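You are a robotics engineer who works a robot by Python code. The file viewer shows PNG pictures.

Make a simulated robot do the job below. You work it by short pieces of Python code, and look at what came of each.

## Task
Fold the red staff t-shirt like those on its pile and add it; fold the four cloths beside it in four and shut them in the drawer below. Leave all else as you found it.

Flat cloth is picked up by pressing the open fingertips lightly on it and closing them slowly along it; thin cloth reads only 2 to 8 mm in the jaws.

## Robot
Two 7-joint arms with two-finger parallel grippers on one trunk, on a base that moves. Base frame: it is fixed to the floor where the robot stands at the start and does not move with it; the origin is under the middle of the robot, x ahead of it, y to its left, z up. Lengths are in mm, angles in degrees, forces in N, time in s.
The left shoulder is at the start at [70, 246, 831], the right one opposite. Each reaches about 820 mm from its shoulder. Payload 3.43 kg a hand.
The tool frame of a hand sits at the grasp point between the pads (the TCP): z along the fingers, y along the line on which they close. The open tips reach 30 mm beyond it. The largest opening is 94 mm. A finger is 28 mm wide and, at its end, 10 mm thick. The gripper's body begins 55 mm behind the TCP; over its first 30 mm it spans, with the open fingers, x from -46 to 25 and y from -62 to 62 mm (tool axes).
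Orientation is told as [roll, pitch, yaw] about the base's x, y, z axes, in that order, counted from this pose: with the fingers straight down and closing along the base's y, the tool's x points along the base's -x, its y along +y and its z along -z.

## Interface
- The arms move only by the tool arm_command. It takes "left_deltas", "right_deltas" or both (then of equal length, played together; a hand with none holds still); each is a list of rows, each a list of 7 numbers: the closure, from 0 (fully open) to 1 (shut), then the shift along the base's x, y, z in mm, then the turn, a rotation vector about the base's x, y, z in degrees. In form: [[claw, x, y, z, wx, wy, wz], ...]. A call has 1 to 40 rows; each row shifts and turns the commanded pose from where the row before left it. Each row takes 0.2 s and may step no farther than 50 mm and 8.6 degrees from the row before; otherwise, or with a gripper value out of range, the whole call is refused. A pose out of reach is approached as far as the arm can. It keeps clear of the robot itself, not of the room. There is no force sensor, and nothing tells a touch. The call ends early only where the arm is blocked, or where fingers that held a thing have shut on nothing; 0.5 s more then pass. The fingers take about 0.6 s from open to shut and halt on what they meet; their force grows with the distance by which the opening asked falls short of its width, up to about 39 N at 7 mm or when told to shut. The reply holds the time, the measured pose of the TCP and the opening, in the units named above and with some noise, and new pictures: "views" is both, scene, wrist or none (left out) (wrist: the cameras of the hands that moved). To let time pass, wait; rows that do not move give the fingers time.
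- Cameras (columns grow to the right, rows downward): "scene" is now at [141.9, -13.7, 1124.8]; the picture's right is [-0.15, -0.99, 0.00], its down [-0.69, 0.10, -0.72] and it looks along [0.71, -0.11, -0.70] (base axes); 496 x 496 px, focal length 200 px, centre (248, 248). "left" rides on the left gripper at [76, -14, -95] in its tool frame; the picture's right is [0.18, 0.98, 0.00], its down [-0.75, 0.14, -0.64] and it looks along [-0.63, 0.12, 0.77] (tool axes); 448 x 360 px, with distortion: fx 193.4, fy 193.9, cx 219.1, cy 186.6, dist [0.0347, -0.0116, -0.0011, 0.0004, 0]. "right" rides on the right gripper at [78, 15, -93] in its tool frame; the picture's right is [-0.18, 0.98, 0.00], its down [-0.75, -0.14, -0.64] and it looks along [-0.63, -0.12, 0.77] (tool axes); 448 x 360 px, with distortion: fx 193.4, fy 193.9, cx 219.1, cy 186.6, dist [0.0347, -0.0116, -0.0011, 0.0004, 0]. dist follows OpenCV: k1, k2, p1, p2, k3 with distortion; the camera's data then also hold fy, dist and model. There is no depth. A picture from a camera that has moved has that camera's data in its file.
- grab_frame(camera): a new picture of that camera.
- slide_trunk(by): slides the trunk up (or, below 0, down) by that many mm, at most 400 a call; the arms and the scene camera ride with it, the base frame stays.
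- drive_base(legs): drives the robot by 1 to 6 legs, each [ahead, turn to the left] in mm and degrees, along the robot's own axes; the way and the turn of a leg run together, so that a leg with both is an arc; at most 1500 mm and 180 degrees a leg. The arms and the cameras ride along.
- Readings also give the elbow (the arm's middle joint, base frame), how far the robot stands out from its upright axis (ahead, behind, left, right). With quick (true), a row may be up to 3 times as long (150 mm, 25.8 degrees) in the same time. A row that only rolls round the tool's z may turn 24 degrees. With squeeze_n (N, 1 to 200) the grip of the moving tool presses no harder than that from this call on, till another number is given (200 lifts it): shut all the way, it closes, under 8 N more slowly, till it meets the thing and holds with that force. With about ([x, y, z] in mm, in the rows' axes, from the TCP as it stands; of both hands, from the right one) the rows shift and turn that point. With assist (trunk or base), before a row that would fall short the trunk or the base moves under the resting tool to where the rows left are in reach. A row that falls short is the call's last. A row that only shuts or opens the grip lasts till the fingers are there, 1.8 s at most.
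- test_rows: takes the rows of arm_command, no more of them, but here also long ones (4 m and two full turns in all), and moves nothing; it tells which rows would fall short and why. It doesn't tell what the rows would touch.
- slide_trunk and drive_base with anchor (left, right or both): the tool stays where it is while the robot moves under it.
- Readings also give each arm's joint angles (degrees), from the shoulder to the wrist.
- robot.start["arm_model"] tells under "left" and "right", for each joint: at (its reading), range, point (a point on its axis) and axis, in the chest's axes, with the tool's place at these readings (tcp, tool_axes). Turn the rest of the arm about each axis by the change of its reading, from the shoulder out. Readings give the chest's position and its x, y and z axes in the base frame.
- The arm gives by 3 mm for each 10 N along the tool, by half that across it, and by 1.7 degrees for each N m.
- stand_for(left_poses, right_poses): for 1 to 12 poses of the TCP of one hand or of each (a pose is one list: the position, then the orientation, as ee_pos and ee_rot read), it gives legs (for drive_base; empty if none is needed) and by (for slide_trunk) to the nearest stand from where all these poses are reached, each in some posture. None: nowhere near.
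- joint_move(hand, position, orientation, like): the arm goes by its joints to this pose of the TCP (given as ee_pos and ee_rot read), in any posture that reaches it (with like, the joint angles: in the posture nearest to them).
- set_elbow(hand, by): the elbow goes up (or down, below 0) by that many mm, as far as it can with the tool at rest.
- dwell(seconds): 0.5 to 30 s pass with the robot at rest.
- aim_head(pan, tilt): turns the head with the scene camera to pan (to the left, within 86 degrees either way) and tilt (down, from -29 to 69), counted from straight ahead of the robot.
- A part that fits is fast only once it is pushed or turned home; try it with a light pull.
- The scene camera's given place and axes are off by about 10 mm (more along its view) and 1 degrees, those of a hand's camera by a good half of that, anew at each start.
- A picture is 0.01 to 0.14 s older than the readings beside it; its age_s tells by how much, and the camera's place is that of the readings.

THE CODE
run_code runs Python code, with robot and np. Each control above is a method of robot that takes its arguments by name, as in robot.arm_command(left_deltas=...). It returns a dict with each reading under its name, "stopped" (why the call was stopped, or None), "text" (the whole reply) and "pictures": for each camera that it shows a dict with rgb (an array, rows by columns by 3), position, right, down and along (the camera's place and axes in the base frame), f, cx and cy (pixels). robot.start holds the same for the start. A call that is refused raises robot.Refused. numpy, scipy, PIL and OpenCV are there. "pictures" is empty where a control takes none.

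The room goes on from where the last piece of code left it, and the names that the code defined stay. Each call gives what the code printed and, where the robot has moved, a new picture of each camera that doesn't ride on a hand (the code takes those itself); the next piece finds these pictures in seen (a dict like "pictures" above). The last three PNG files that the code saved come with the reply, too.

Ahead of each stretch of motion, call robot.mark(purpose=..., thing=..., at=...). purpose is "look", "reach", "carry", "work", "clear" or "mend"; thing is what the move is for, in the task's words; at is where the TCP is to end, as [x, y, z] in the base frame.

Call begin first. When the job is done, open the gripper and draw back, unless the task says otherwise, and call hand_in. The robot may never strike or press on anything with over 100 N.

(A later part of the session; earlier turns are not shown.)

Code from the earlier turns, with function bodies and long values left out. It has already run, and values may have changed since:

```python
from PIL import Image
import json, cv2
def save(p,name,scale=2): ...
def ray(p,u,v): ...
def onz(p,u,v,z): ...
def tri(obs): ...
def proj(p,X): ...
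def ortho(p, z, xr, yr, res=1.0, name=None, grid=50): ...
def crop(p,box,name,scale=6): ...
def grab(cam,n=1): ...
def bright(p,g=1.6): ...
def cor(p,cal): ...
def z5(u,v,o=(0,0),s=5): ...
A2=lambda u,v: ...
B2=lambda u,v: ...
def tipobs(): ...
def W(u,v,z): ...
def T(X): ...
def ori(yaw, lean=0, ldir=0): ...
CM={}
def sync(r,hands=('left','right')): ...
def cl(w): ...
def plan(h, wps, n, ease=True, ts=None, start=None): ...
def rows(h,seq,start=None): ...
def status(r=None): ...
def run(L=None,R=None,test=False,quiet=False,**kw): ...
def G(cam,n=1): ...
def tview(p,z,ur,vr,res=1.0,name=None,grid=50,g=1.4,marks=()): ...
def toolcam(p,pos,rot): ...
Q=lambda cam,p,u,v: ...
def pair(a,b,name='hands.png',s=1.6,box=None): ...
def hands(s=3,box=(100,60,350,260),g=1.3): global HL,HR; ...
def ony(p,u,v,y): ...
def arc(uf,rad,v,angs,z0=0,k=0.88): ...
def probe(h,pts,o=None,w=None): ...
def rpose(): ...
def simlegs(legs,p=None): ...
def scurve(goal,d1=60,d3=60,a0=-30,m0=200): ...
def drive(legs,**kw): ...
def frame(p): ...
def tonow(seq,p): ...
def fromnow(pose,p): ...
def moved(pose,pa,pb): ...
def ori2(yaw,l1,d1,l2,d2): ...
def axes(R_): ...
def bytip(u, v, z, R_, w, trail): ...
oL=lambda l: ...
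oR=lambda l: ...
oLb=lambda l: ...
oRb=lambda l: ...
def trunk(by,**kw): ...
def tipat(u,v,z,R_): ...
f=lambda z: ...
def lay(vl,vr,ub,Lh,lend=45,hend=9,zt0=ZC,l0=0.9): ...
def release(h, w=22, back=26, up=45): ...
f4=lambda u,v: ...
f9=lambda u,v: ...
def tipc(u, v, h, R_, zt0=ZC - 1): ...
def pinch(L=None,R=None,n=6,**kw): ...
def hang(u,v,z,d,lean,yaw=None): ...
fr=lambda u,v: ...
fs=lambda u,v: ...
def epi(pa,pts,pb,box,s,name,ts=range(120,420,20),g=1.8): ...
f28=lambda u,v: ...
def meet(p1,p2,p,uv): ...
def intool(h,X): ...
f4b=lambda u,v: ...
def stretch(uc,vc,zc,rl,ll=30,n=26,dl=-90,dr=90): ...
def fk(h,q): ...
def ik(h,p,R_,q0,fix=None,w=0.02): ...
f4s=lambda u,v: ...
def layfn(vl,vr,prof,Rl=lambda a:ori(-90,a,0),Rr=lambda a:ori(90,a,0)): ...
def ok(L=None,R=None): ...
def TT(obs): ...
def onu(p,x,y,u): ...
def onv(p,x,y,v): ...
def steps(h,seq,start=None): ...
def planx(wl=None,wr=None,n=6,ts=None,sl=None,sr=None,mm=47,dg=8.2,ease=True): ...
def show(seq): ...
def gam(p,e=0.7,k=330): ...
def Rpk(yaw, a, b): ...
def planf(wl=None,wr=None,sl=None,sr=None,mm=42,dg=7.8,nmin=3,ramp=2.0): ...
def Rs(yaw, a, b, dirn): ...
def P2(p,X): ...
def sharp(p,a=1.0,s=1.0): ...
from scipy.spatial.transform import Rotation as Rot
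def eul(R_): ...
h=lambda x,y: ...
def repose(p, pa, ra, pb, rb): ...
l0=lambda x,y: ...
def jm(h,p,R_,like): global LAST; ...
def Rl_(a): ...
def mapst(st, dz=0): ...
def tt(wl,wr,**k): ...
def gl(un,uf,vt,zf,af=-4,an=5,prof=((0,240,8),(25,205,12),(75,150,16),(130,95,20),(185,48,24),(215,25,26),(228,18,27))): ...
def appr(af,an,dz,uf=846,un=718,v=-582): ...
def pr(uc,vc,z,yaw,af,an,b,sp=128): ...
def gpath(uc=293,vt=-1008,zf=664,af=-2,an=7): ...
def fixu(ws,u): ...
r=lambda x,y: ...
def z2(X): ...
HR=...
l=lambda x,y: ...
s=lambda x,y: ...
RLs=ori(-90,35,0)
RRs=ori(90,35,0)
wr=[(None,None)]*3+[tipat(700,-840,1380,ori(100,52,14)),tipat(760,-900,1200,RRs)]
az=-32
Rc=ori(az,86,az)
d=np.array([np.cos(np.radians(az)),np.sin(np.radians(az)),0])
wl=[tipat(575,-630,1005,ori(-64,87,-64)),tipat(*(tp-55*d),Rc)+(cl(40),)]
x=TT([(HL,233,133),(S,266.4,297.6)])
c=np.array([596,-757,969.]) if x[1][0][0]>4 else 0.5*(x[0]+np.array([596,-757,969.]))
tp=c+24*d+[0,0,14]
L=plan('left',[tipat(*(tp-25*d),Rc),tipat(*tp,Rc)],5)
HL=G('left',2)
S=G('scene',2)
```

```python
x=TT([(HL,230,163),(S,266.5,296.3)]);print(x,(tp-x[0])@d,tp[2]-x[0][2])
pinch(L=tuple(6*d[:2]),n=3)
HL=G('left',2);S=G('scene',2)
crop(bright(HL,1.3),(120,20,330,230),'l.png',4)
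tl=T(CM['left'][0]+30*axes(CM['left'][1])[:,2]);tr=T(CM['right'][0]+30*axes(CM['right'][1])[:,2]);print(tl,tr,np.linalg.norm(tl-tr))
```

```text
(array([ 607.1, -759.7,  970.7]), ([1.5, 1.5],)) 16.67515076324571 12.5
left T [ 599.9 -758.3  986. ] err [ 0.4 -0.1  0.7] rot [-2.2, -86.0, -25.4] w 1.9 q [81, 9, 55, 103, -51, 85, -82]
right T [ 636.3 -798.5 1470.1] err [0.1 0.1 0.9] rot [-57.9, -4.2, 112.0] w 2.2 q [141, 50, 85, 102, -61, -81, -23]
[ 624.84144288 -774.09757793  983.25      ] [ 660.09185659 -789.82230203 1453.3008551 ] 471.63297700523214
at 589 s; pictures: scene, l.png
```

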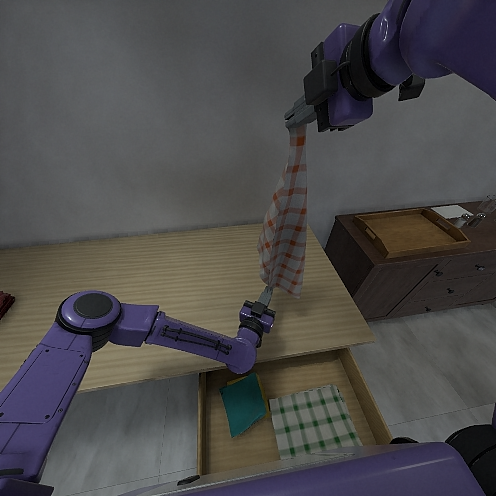

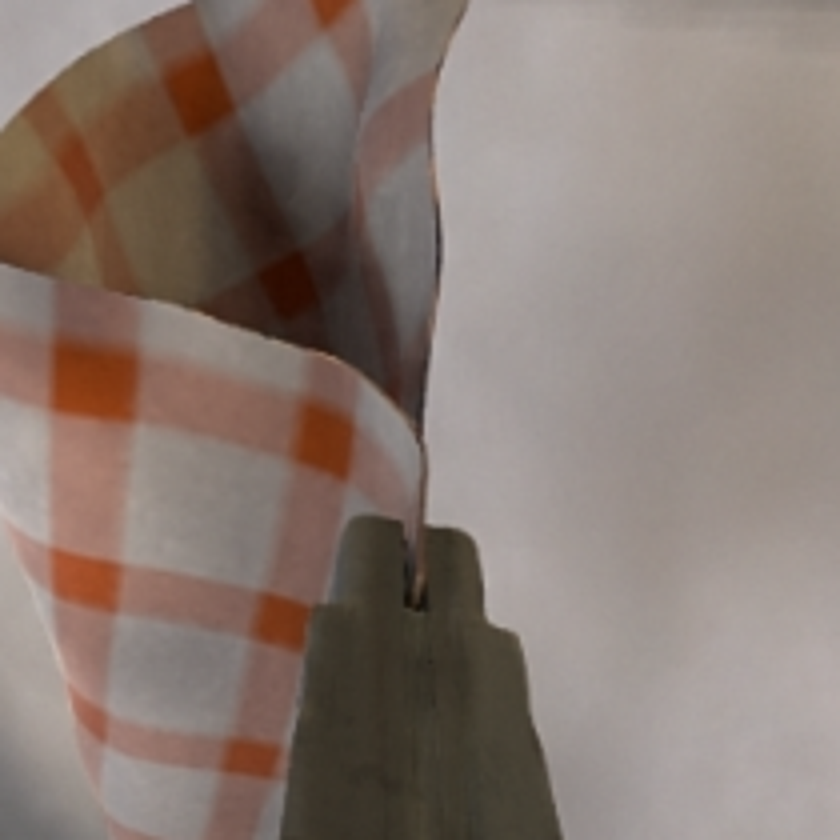

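```python
from scipy.spatial.transform import Slerp
RLs=ori(-90,38,0);RRs=ori(90,38,0)
sl_=Slerp([0,1],Rot.concatenate([CM['left'][1],RLs]));sr_=Slerp([0,1],Rot.concatenate([CM['right'][1],RRs]))
c0=(tl+tr)/2;c1=np.array([850,-648,1185.]);e0=(tr-tl)/np.linalg.norm(tr-tl)
wl=[];wr=[]
for f,dist in ((0.25,462),(0.5,458),(0.75,460),(1,466)):
    e=np.sin((1-f)*np.pi/2)*e0+np.sin(f*np.pi/2)*np.array([0,-1,0]);e/=np.linalg.norm(e)
    cc=c0+(c1-c0)*f+[0,0,35*np.sin(np.pi*f)]
    wl.append(tipat(*(cc-e*dist/2),sl_(f)));wr.append(tipat(*(cc+e*dist/2),sr_(f)))
vl,vr=-648+233,-648-233
prof=[(885,345,38),(860,300,38),(790,225,36),(700,140,34),(615,62,32),(570,25,32),(548,10,32)]
WL,WR=layfn(vl,vr,prof)
print(tt(wl,wr));print(tt(wl+WL,wr+WR))
```

```text
('every row is in reach', 14, 1)
('every row is in reach', 27, 1)
at 589 s; pictures: scene
```

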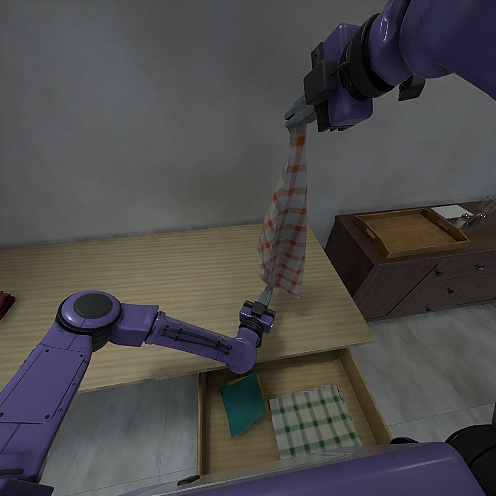

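```python
L,R=planf(wl,wr,mm=36,dg=7)
robot.mark(purpose='work',thing='orange checked cloth',at=[float(x) for x in wl[-1][0]])
run(L,R)
S=G('scene',3);crop(bright(S,1.5),(110,130,350,330),'s.png',4.5)
hands(2,(0,0,448,360))
```

```text
left T [ 831.8 -417.4 1210.8] err [ 0.3 -2.4  2.2] rot [37.8, 0.1, -85.2] w 1.9 q [142, -6, -5, 73, 20, -36, -85]
right T [ 831.3 -878.2 1209. ] err [-0.3  2.8  0.4] rot [-38.3, -0.2, 94.6] w 2.2 q [114, 35, 70, 73, -73, -70, -31]
at 594 s; pictures: scene, s.png, hands.png
```

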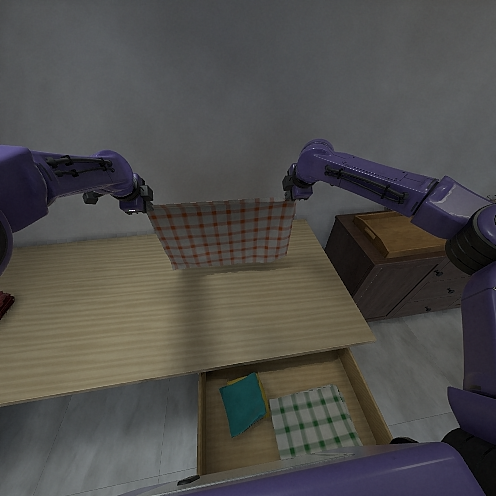

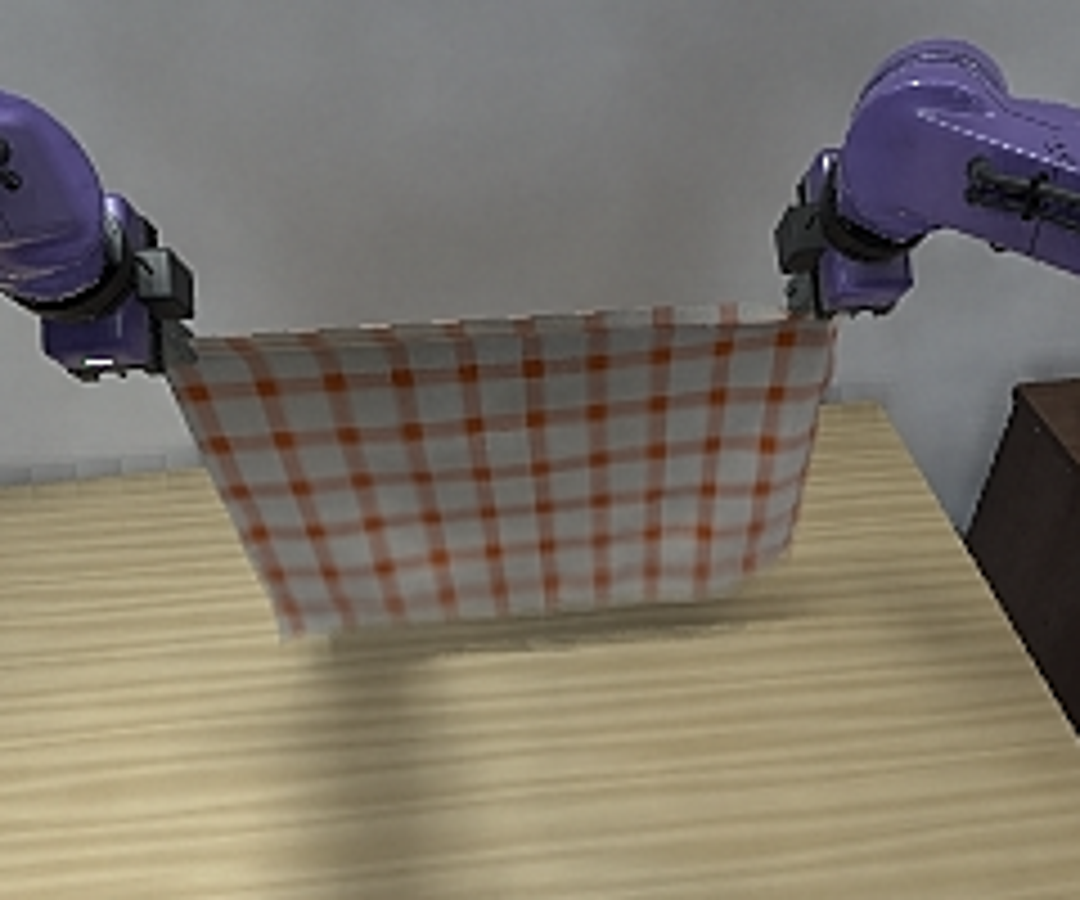

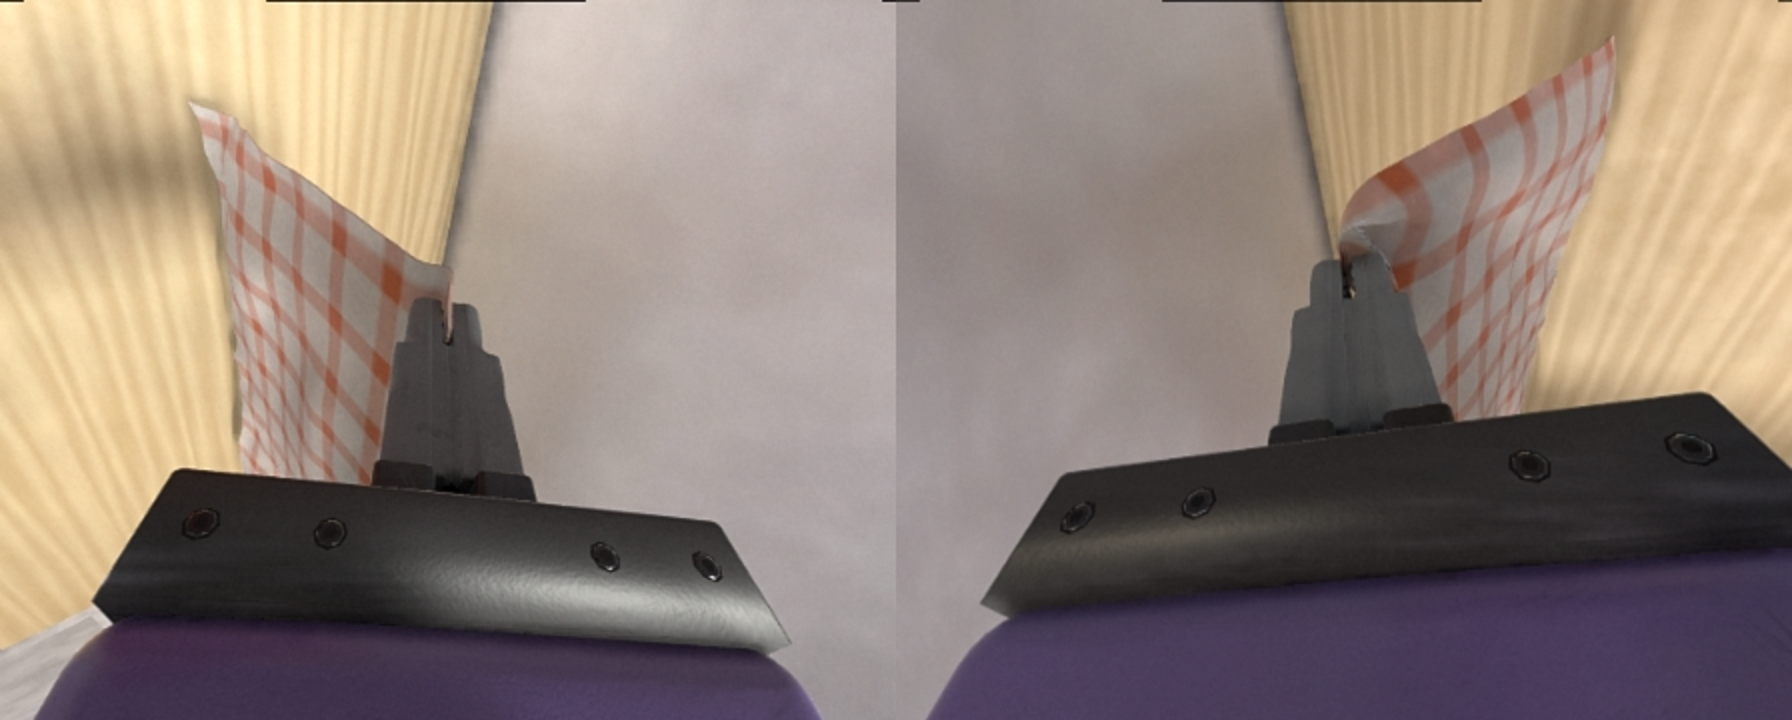

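```python
S=G('scene',3);hands(2,(0,0,448,360))
crop(bright(S,1.5),(110,130,350,330),'s.png',4.5)
print(TT([(S,110+282/4.5,130+640/4.5),(HL,189/2,100/2)]),TT([(S,110+790/4.5,130+555/4.5),(HR,(1613-896)/2,36/2)]))
```

```text
(array([ 847.3, -405.2,  863.7]), ([1.8, 1.8],)) (array([ 840.1, -906.3,  906. ]), ([5.1, 5.1],))
at 597 s; pictures: hands.png, s.png
```

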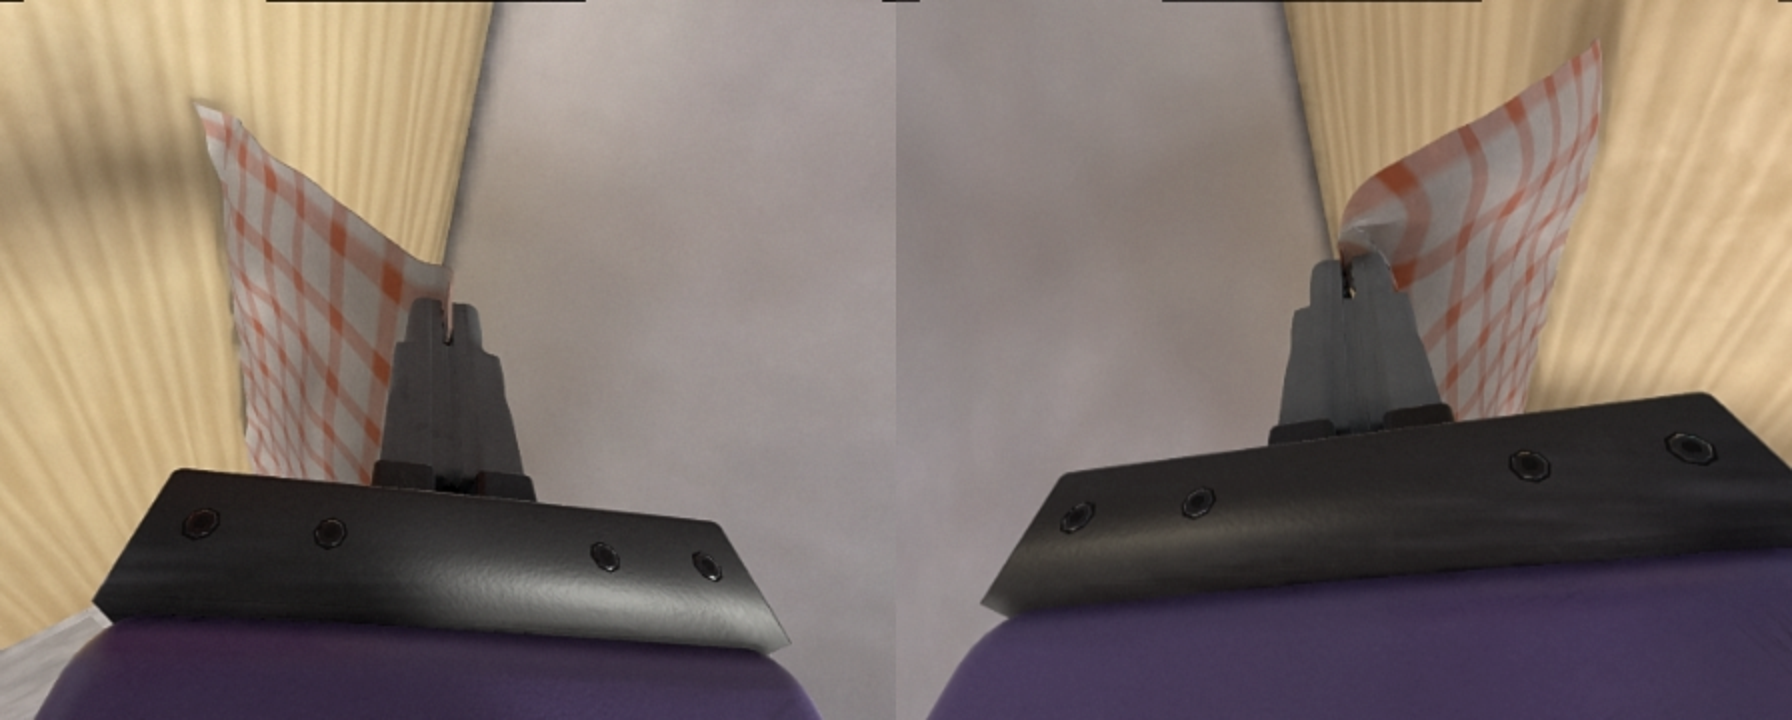

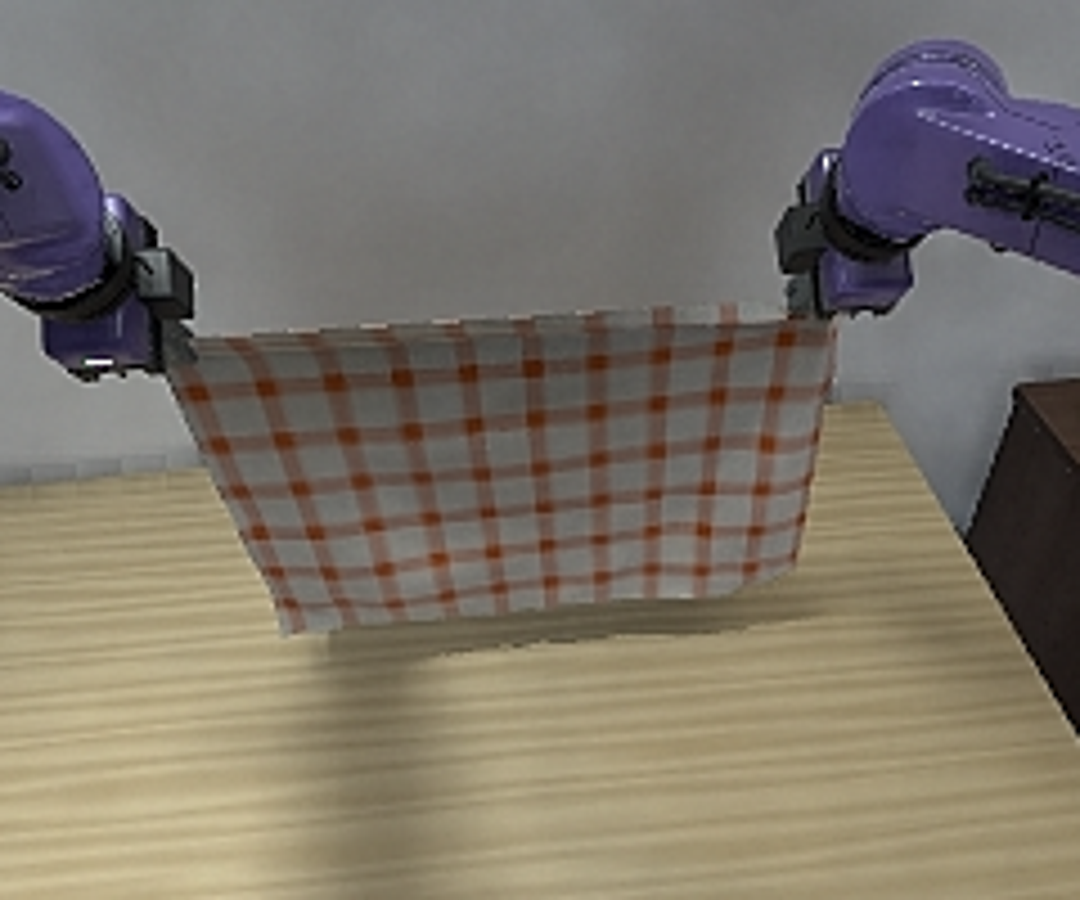

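```python
print(TT([(S,110+283/4.5,130+636/4.5),(HL,194/2,98/2)]),TT([(S,110+796/4.5,130+568/4.5),(HR,(1599-896)/2,39/2)]))
crop(bright(HR,1.3),(220,0,370,200),'r.png',5.5)
crop(bright(S,1.6),(250,190,310,275),'s.png',12)
```

```text
(array([ 852. , -404.5,  862.9]), ([3.0, 3.0],)) (array([ 847.7, -910.2,  883.6]), ([2.7, 2.7],))
at 597 s; pictures: r.png, s.png
```

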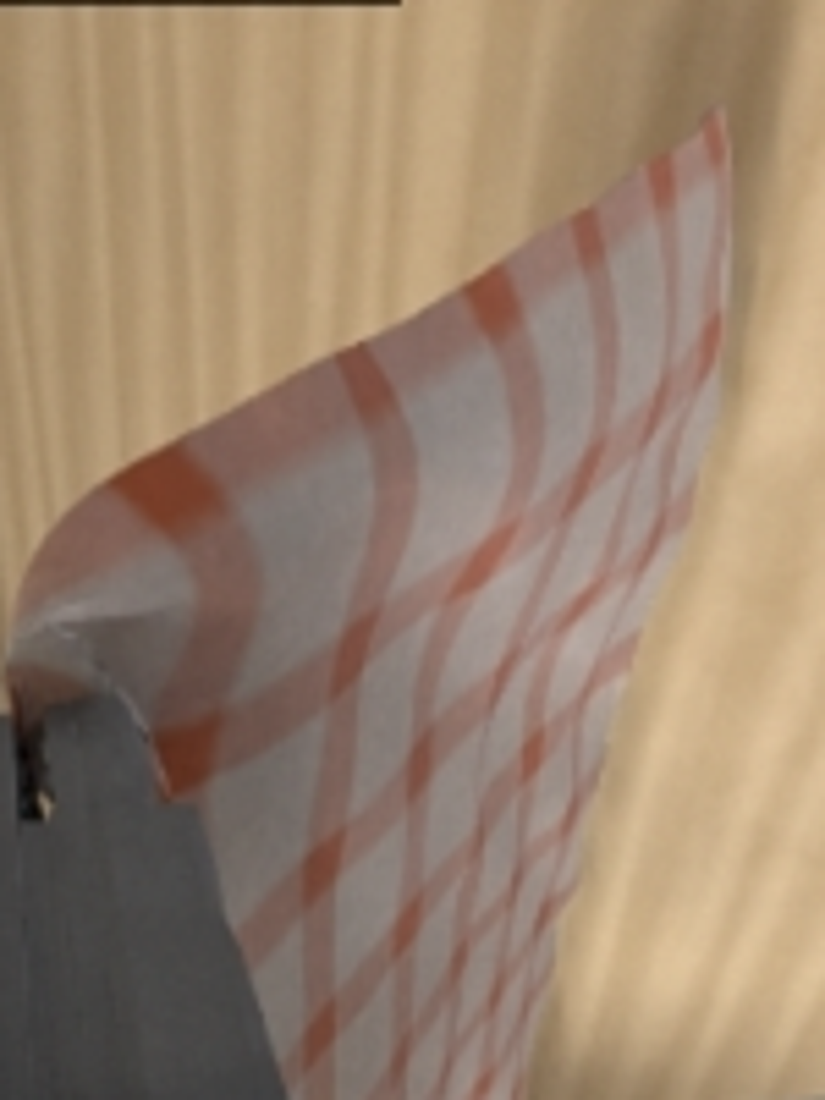

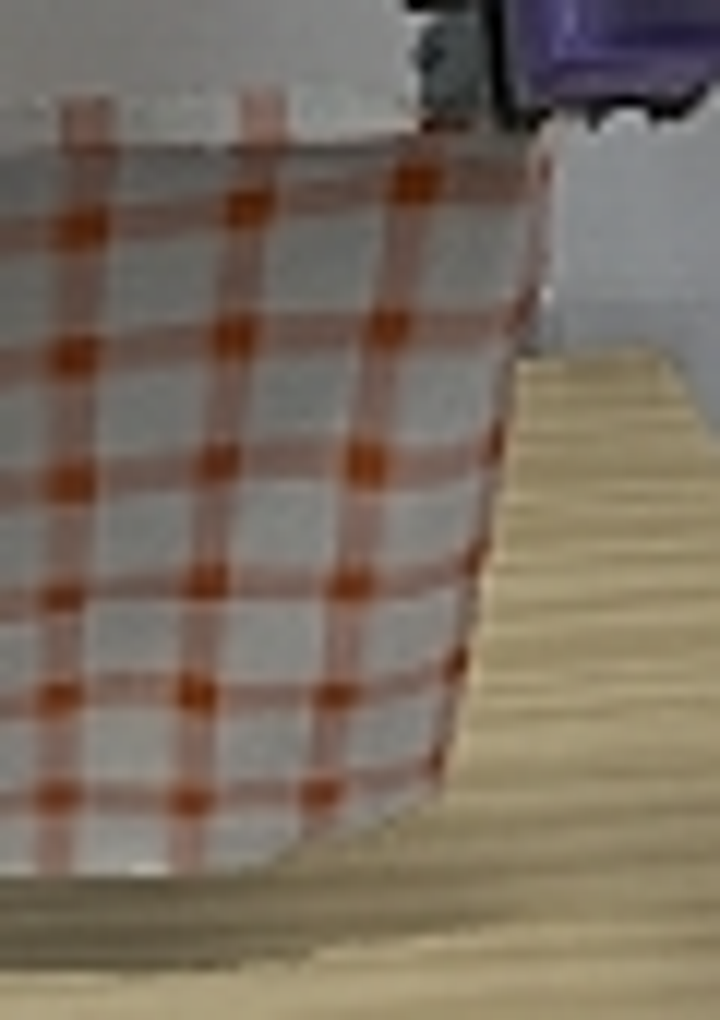

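```python
crop(bright(HL,1.3),(85,40,235,190),'l.png',6)
print('R6',TT([(S,250+435/12,190+765/12),(HR,220+715/5.5,135/5.5)]))
print('R6b',TT([(S,250+318/12,190+793/12),(HR,220+712/5.5,335/5.5)]))
print('R1b',TT([(S,250+415/12,190+185/12),(HR,220+185/5.5,755/5.5)]))
print('R3b',TT([(S,250+365/12,190+462/12),(HR,220+485/5.5,560/5.5)]))
for n,(x,y) in (('L1',(197,393)),('L3',(240,492)),('L6',(290,605)),('M6',(550,582)),('Mhem',(552,606)),('M1',(533,368))):
    print(n,T(onu(S,110+x/4.5,130+y/4.5,850)).round(0) if True else '')
```

```text
R6 (array([ 845.6, -905.6,  901.7]), ([1.2, 1.2],))
R6b (array([ 838.4, -861.3,  900.2]), ([0.7, 0.7],))
R1b (array([ 849.6, -868.4, 1152. ]), ([0.8, 0.8],))
R3b (array([ 840.2, -861.4, 1055. ]), ([0.6, 0.6],))
L1 [ 814. -486. 1151.]
L3 [ 814. -488. 1052.]
L6 [ 814. -491.  910.]
M6 [ 795. -732.  900.]
Mhem [ 795. -731.  865.]
M1 [ 795. -734. 1146.]
at 597 s; pictures: l.png
```

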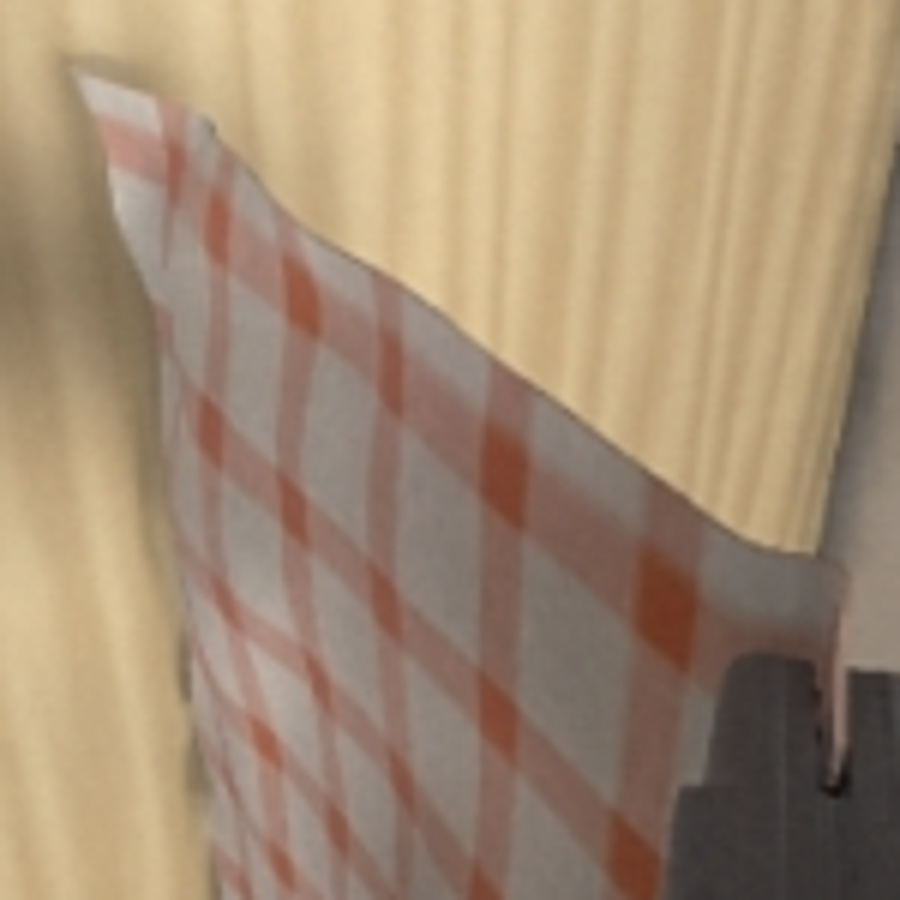

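```python
vl,vr=-648+229,-648-229
prof1=[(700,375,30),(530,362,20),(497,345,18)]
prof2=[(500,320,18),(545,298,18),(600,252,20),(660,196,22),(702,158,24)]
prof3=[(662,140,27),(612,104,30),(572,58,32),(552,24,33),(545,11,33)]
W1=layfn(vl,vr,prof1);W2=layfn(vl,vr,prof2);W3=layfn(vl,vr,prof3)
print(tt(W1[0]+W2[0]+W3[0],W1[1]+W2[1]+W3[1]))
L,R=planf(*W1,mm=36)
if ok(L,R):
    robot.mark(purpose='work',thing='orange checked cloth',at=[float(x) for x in W3[0][-1][0]])
    run(L,R)
    S=G('scene',3);crop(bright(S,1.5),(70,170,400,420),'s.png',3.3)
    hands(2,(0,0,448,360))
```

```text
('every row is in reach', 23, 1)
every row is in reach
left T [ 488.5 -418.4 1176.1] err [0.7 0.6 0.6] rot [18.1, 0.2, -84.8] w 1.9 q [152, 73, 52, 142, -48, -101, 7]
right T [ 487.5 -875.9 1176.8] err [-0.3  1.1  1.3] rot [-18.4, -0.2, 94.3] w 2.2 q [143, 74, 61, 142, -49, -103, 7]
at 602 s; pictures: scene, s.png, hands.png
```

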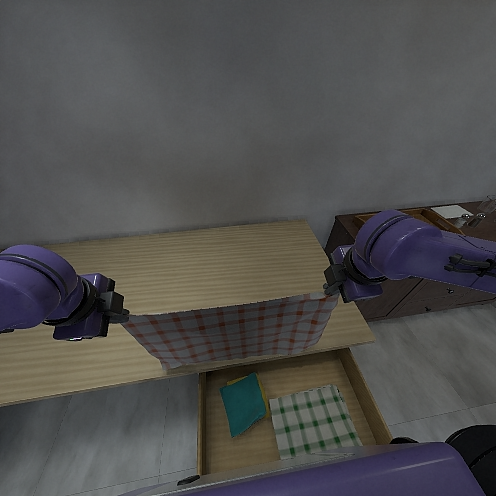

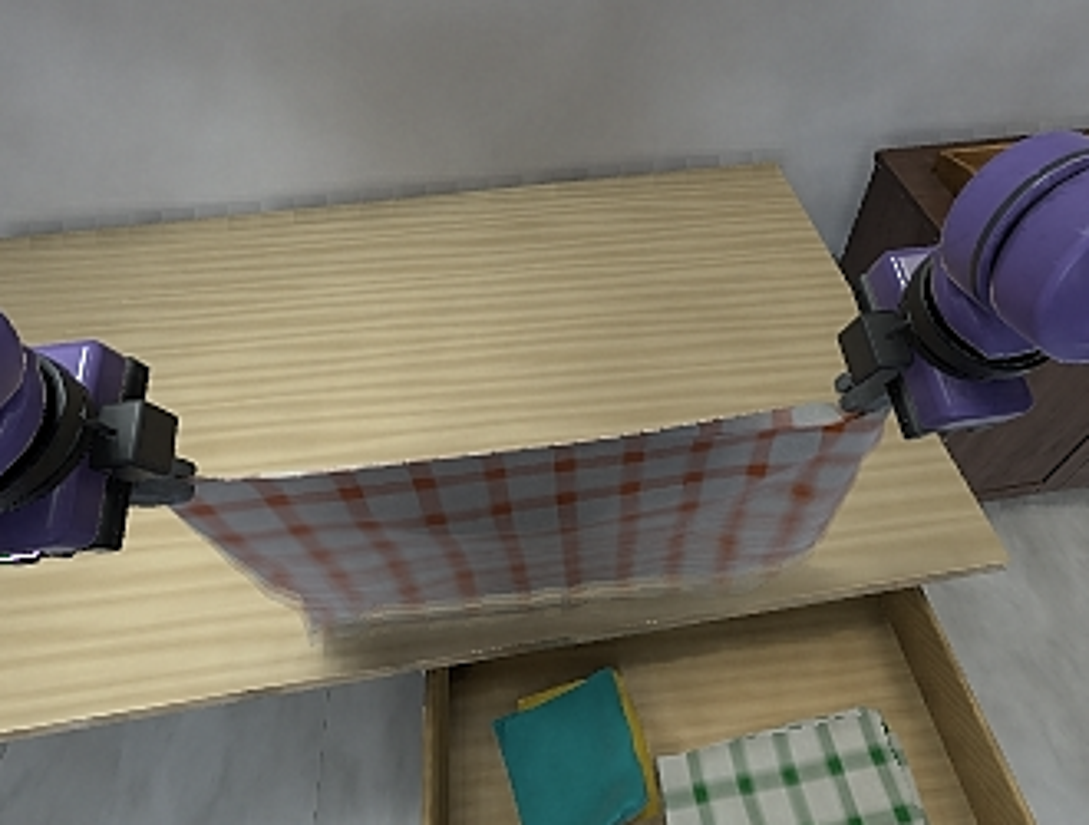

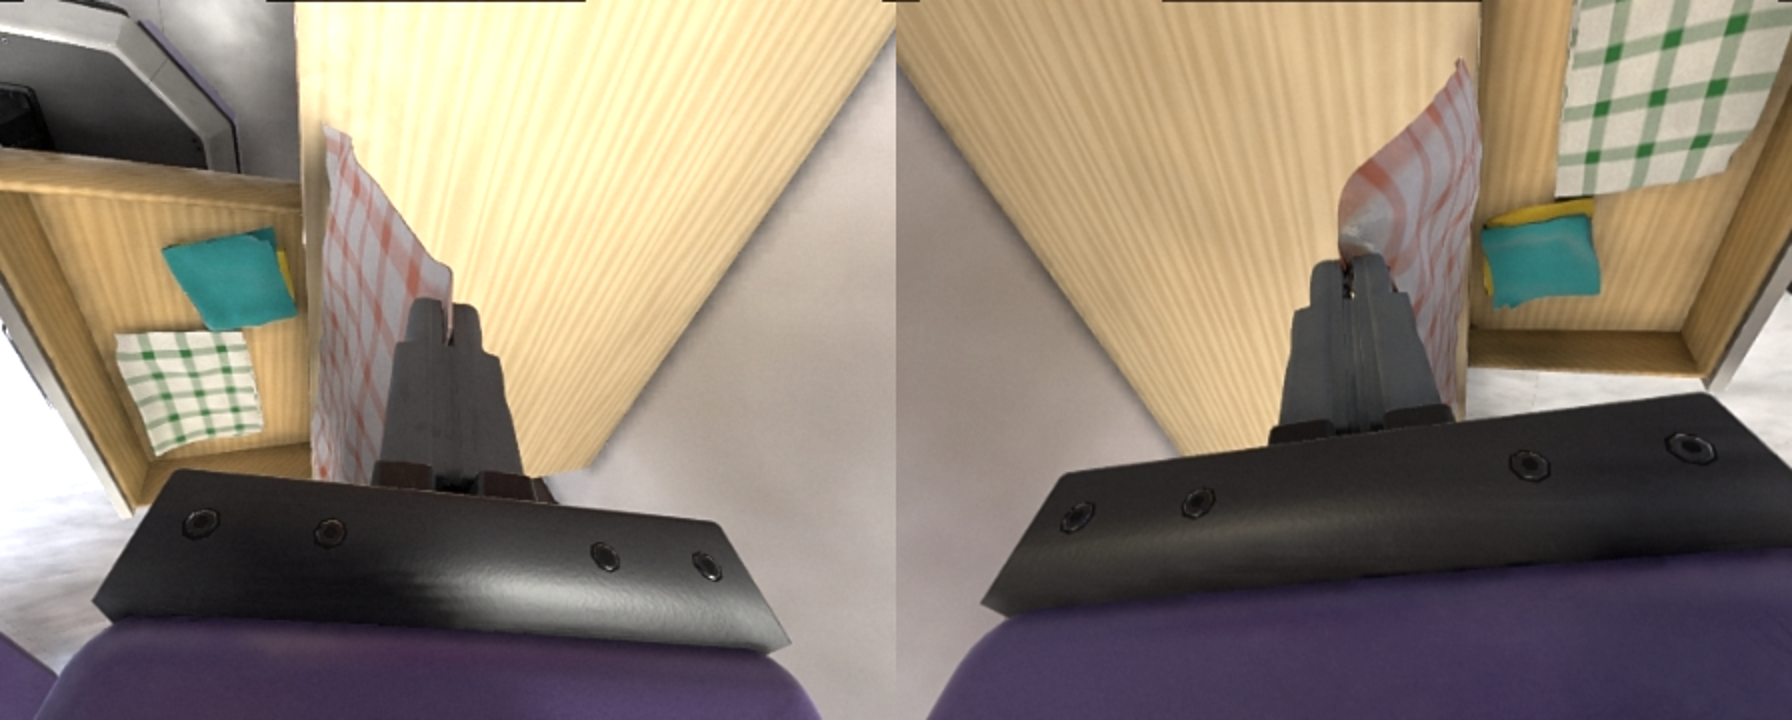

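```python
W2=layfn(vl,vr,[(506,322,18),(548,300,18),(602,254,20),(660,198,22),(700,160,24)])
L,R=planf(*W2,mm=28)
if ok(L,R):
    run(L,R)
    S=G('scene',3);tview(S,804,(440,800),(-960,-340),0.55,'t.png')
    hands(2,(0,0,448,360))
```

```text
every row is in reach
left T [ 688.2 -418.1  989.8] err [0.4 0.9 0.4] rot [23.8, 0.3, -84.9] w 1.9 q [112, 47, 49, 105, -89, -59, -10]
right T [ 687.5 -875.8  989.9] err [-0.3  1.2  0.5] rot [-24.1, -0.2, 94.4] w 2.2 q [105, 49, 57, 104, -91, -63, -11]
at 607 s; pictures: scene, t.png, hands.png
```

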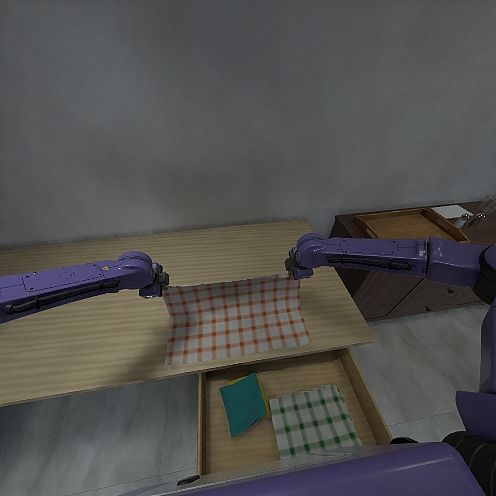

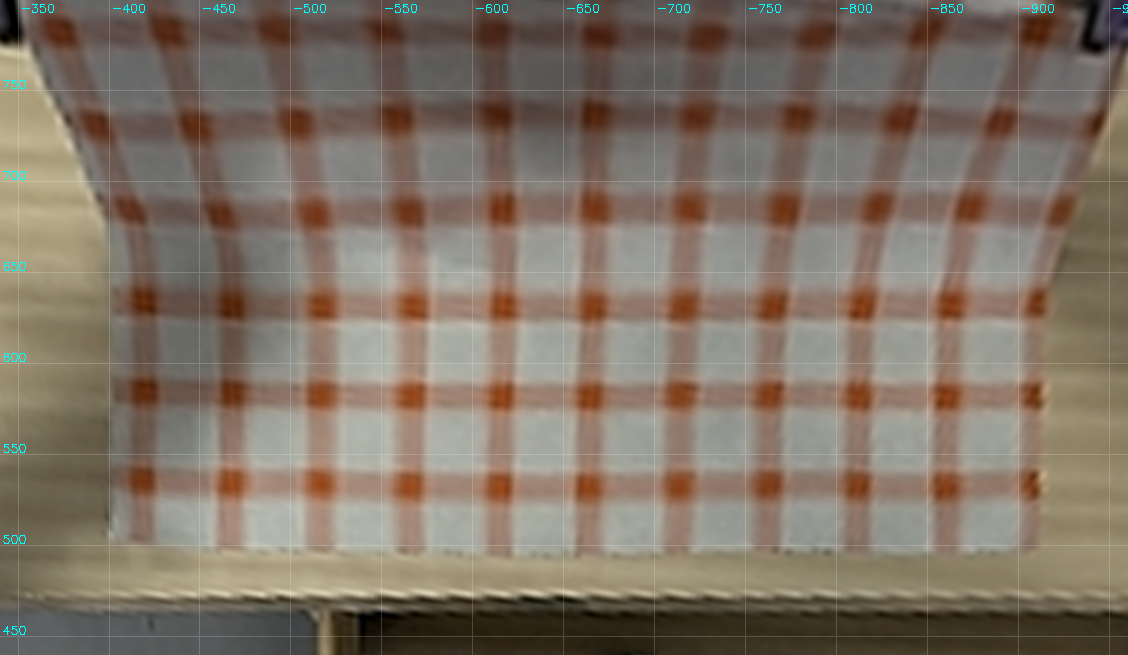

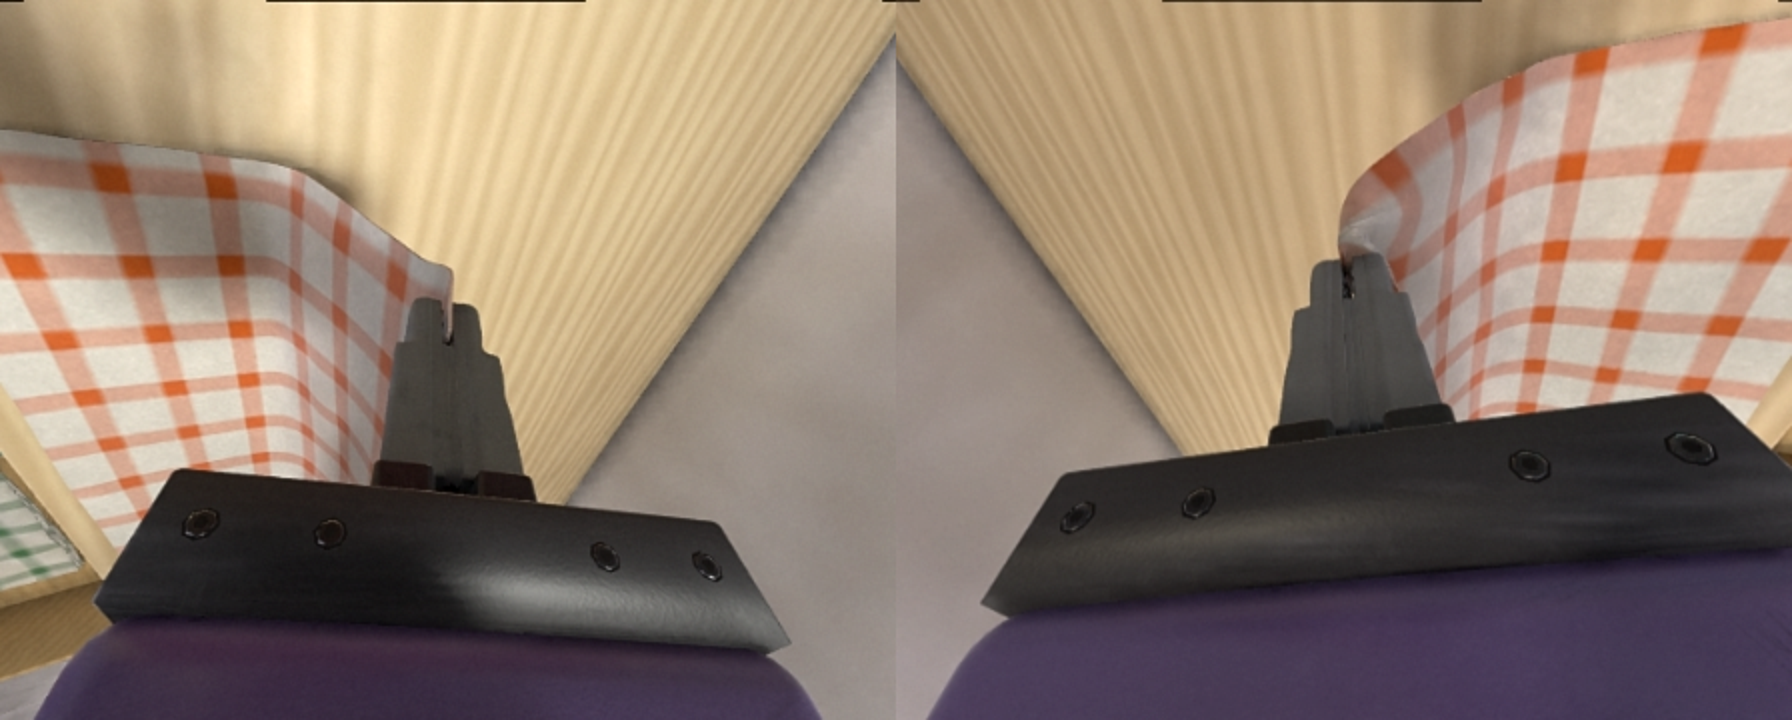

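```python
W3=layfn(vl+2,vr+1,[(650,142,27),(597,106,30),(555,60,32),(531,25,33),(522,11,33)])
L,R=planf(*W3,mm=28)
if ok(L,R):
    run(L,R)
    S=G('scene',3);tview(S,804,(440,760),(-960,-340),0.55,'t.png')
    hands(2,(0,0,448,360))
```

```text
every row is in reach
left T [ 505.9 -415.9  838. ] err [ 0.3  1.1 -0.2] rot [33.0, 0.2, -85.4] w 1.9 q [88, 58, 38, 128, -153, -67, 39]
right T [ 505.1 -874.2  839.3] err [-0.6  1.8  1.1] rot [-33.0, 0.0, 94.7] w 2.2 q [83, 59, 44, 128, -152, -67, 35]
at 610 s; pictures: scene, t.png, hands.png
```

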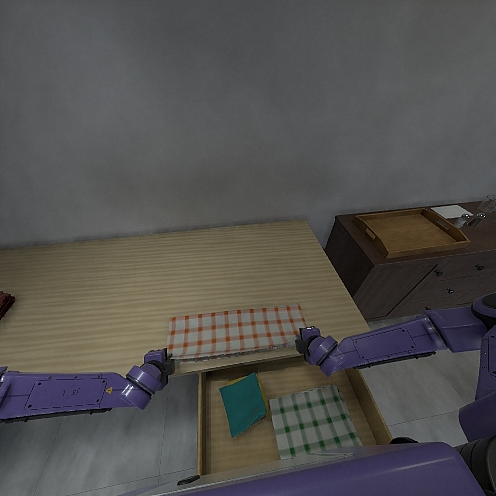

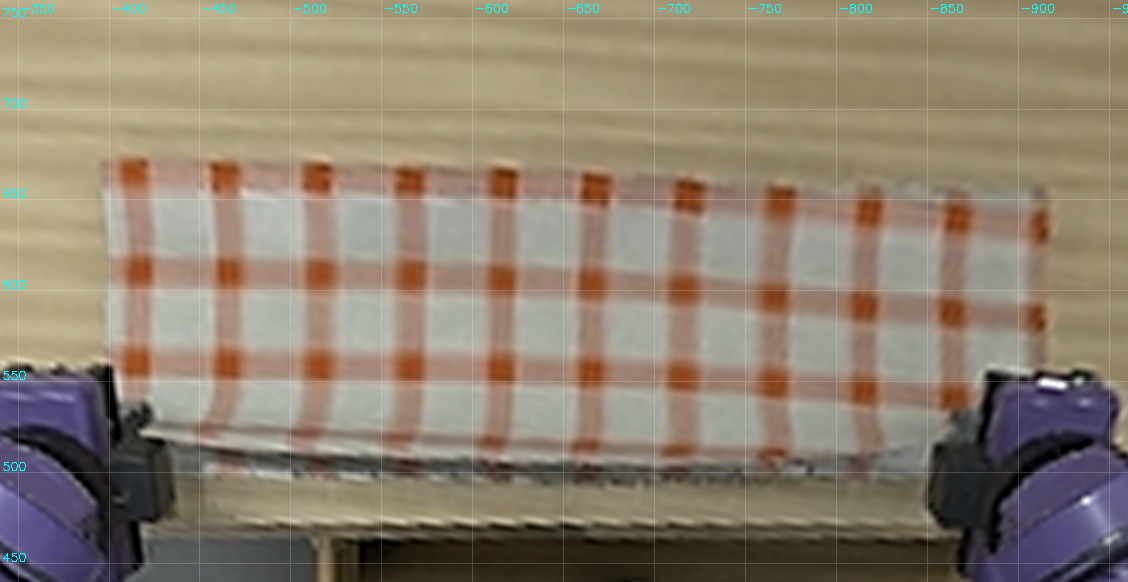

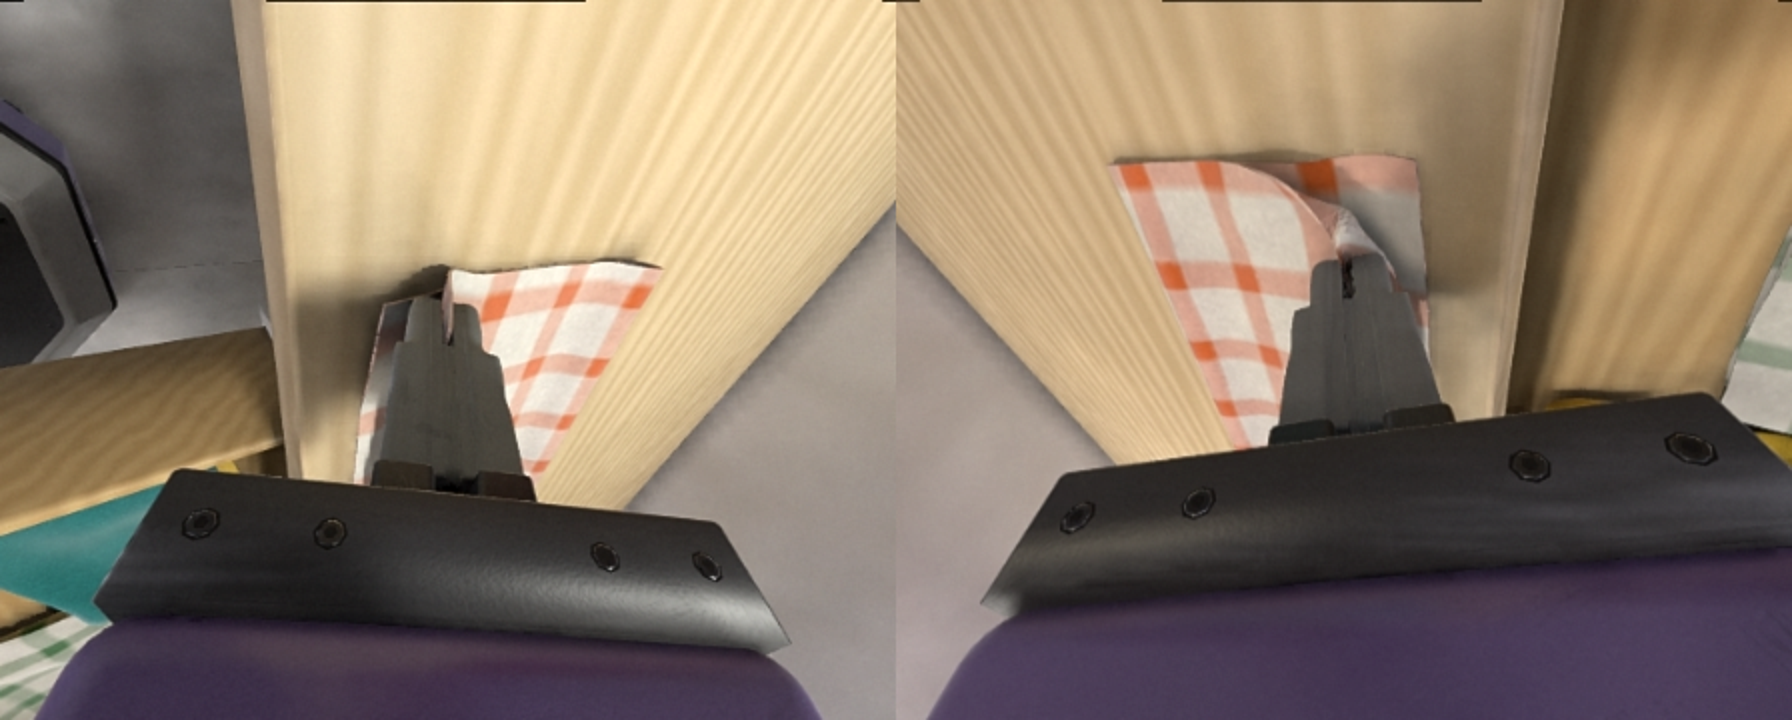

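```python
def lay2(prof):
    return ([tipat(u+dl,vl+2,802+h,ori(-90,a,0)) for u,h,a,dl,dr in prof],[tipat(u+dr,vr+3,802+h-(6 if h>80 else 0),ori(90,a,0)) for u,h,a,dl,dr in prof])
A=lay2([(545,50,32,0,5),(610,118,29,0,8),(690,156,26,0,10)])
B=lay2([(655,134,27,0,12),(606,98,30,0,16),(566,54,32,0,19),(541,22,33,0,21),(533,11,33,0,22)])
L,R=planf(*A,mm=36);L2,R2=planf(*B,sl=L[-1],sr=R[-1],mm=28)
if ok(L+L2,R+R2):
    robot.mark(purpose='mend',thing='orange checked cloth',at=[float(x) for x in B[0][-1][0]])
    run(L+L2,R+R2)
    S=G('scene',3);tview(S,804,(440,760),(-960,-340),0.55,'t.png')
    hands(2,(0,0,448,360))
```

```text
every row is in reach
left T [ 517.3 -416.1  838.3] err [0.6 0.9 0.1] rot [32.7, 0.6, -85.0] w 1.9 q [88, 57, 40, 126, -150, -66, 37]
right T [ 537.9 -872.8  839.5] err [-0.8  1.2  1.3] rot [-32.9, -0.3, 94.6] w 2.2 q [83, 56, 48, 123, -148, -64, 31]
at 614 s; pictures: scene, t.png, hands.png
```

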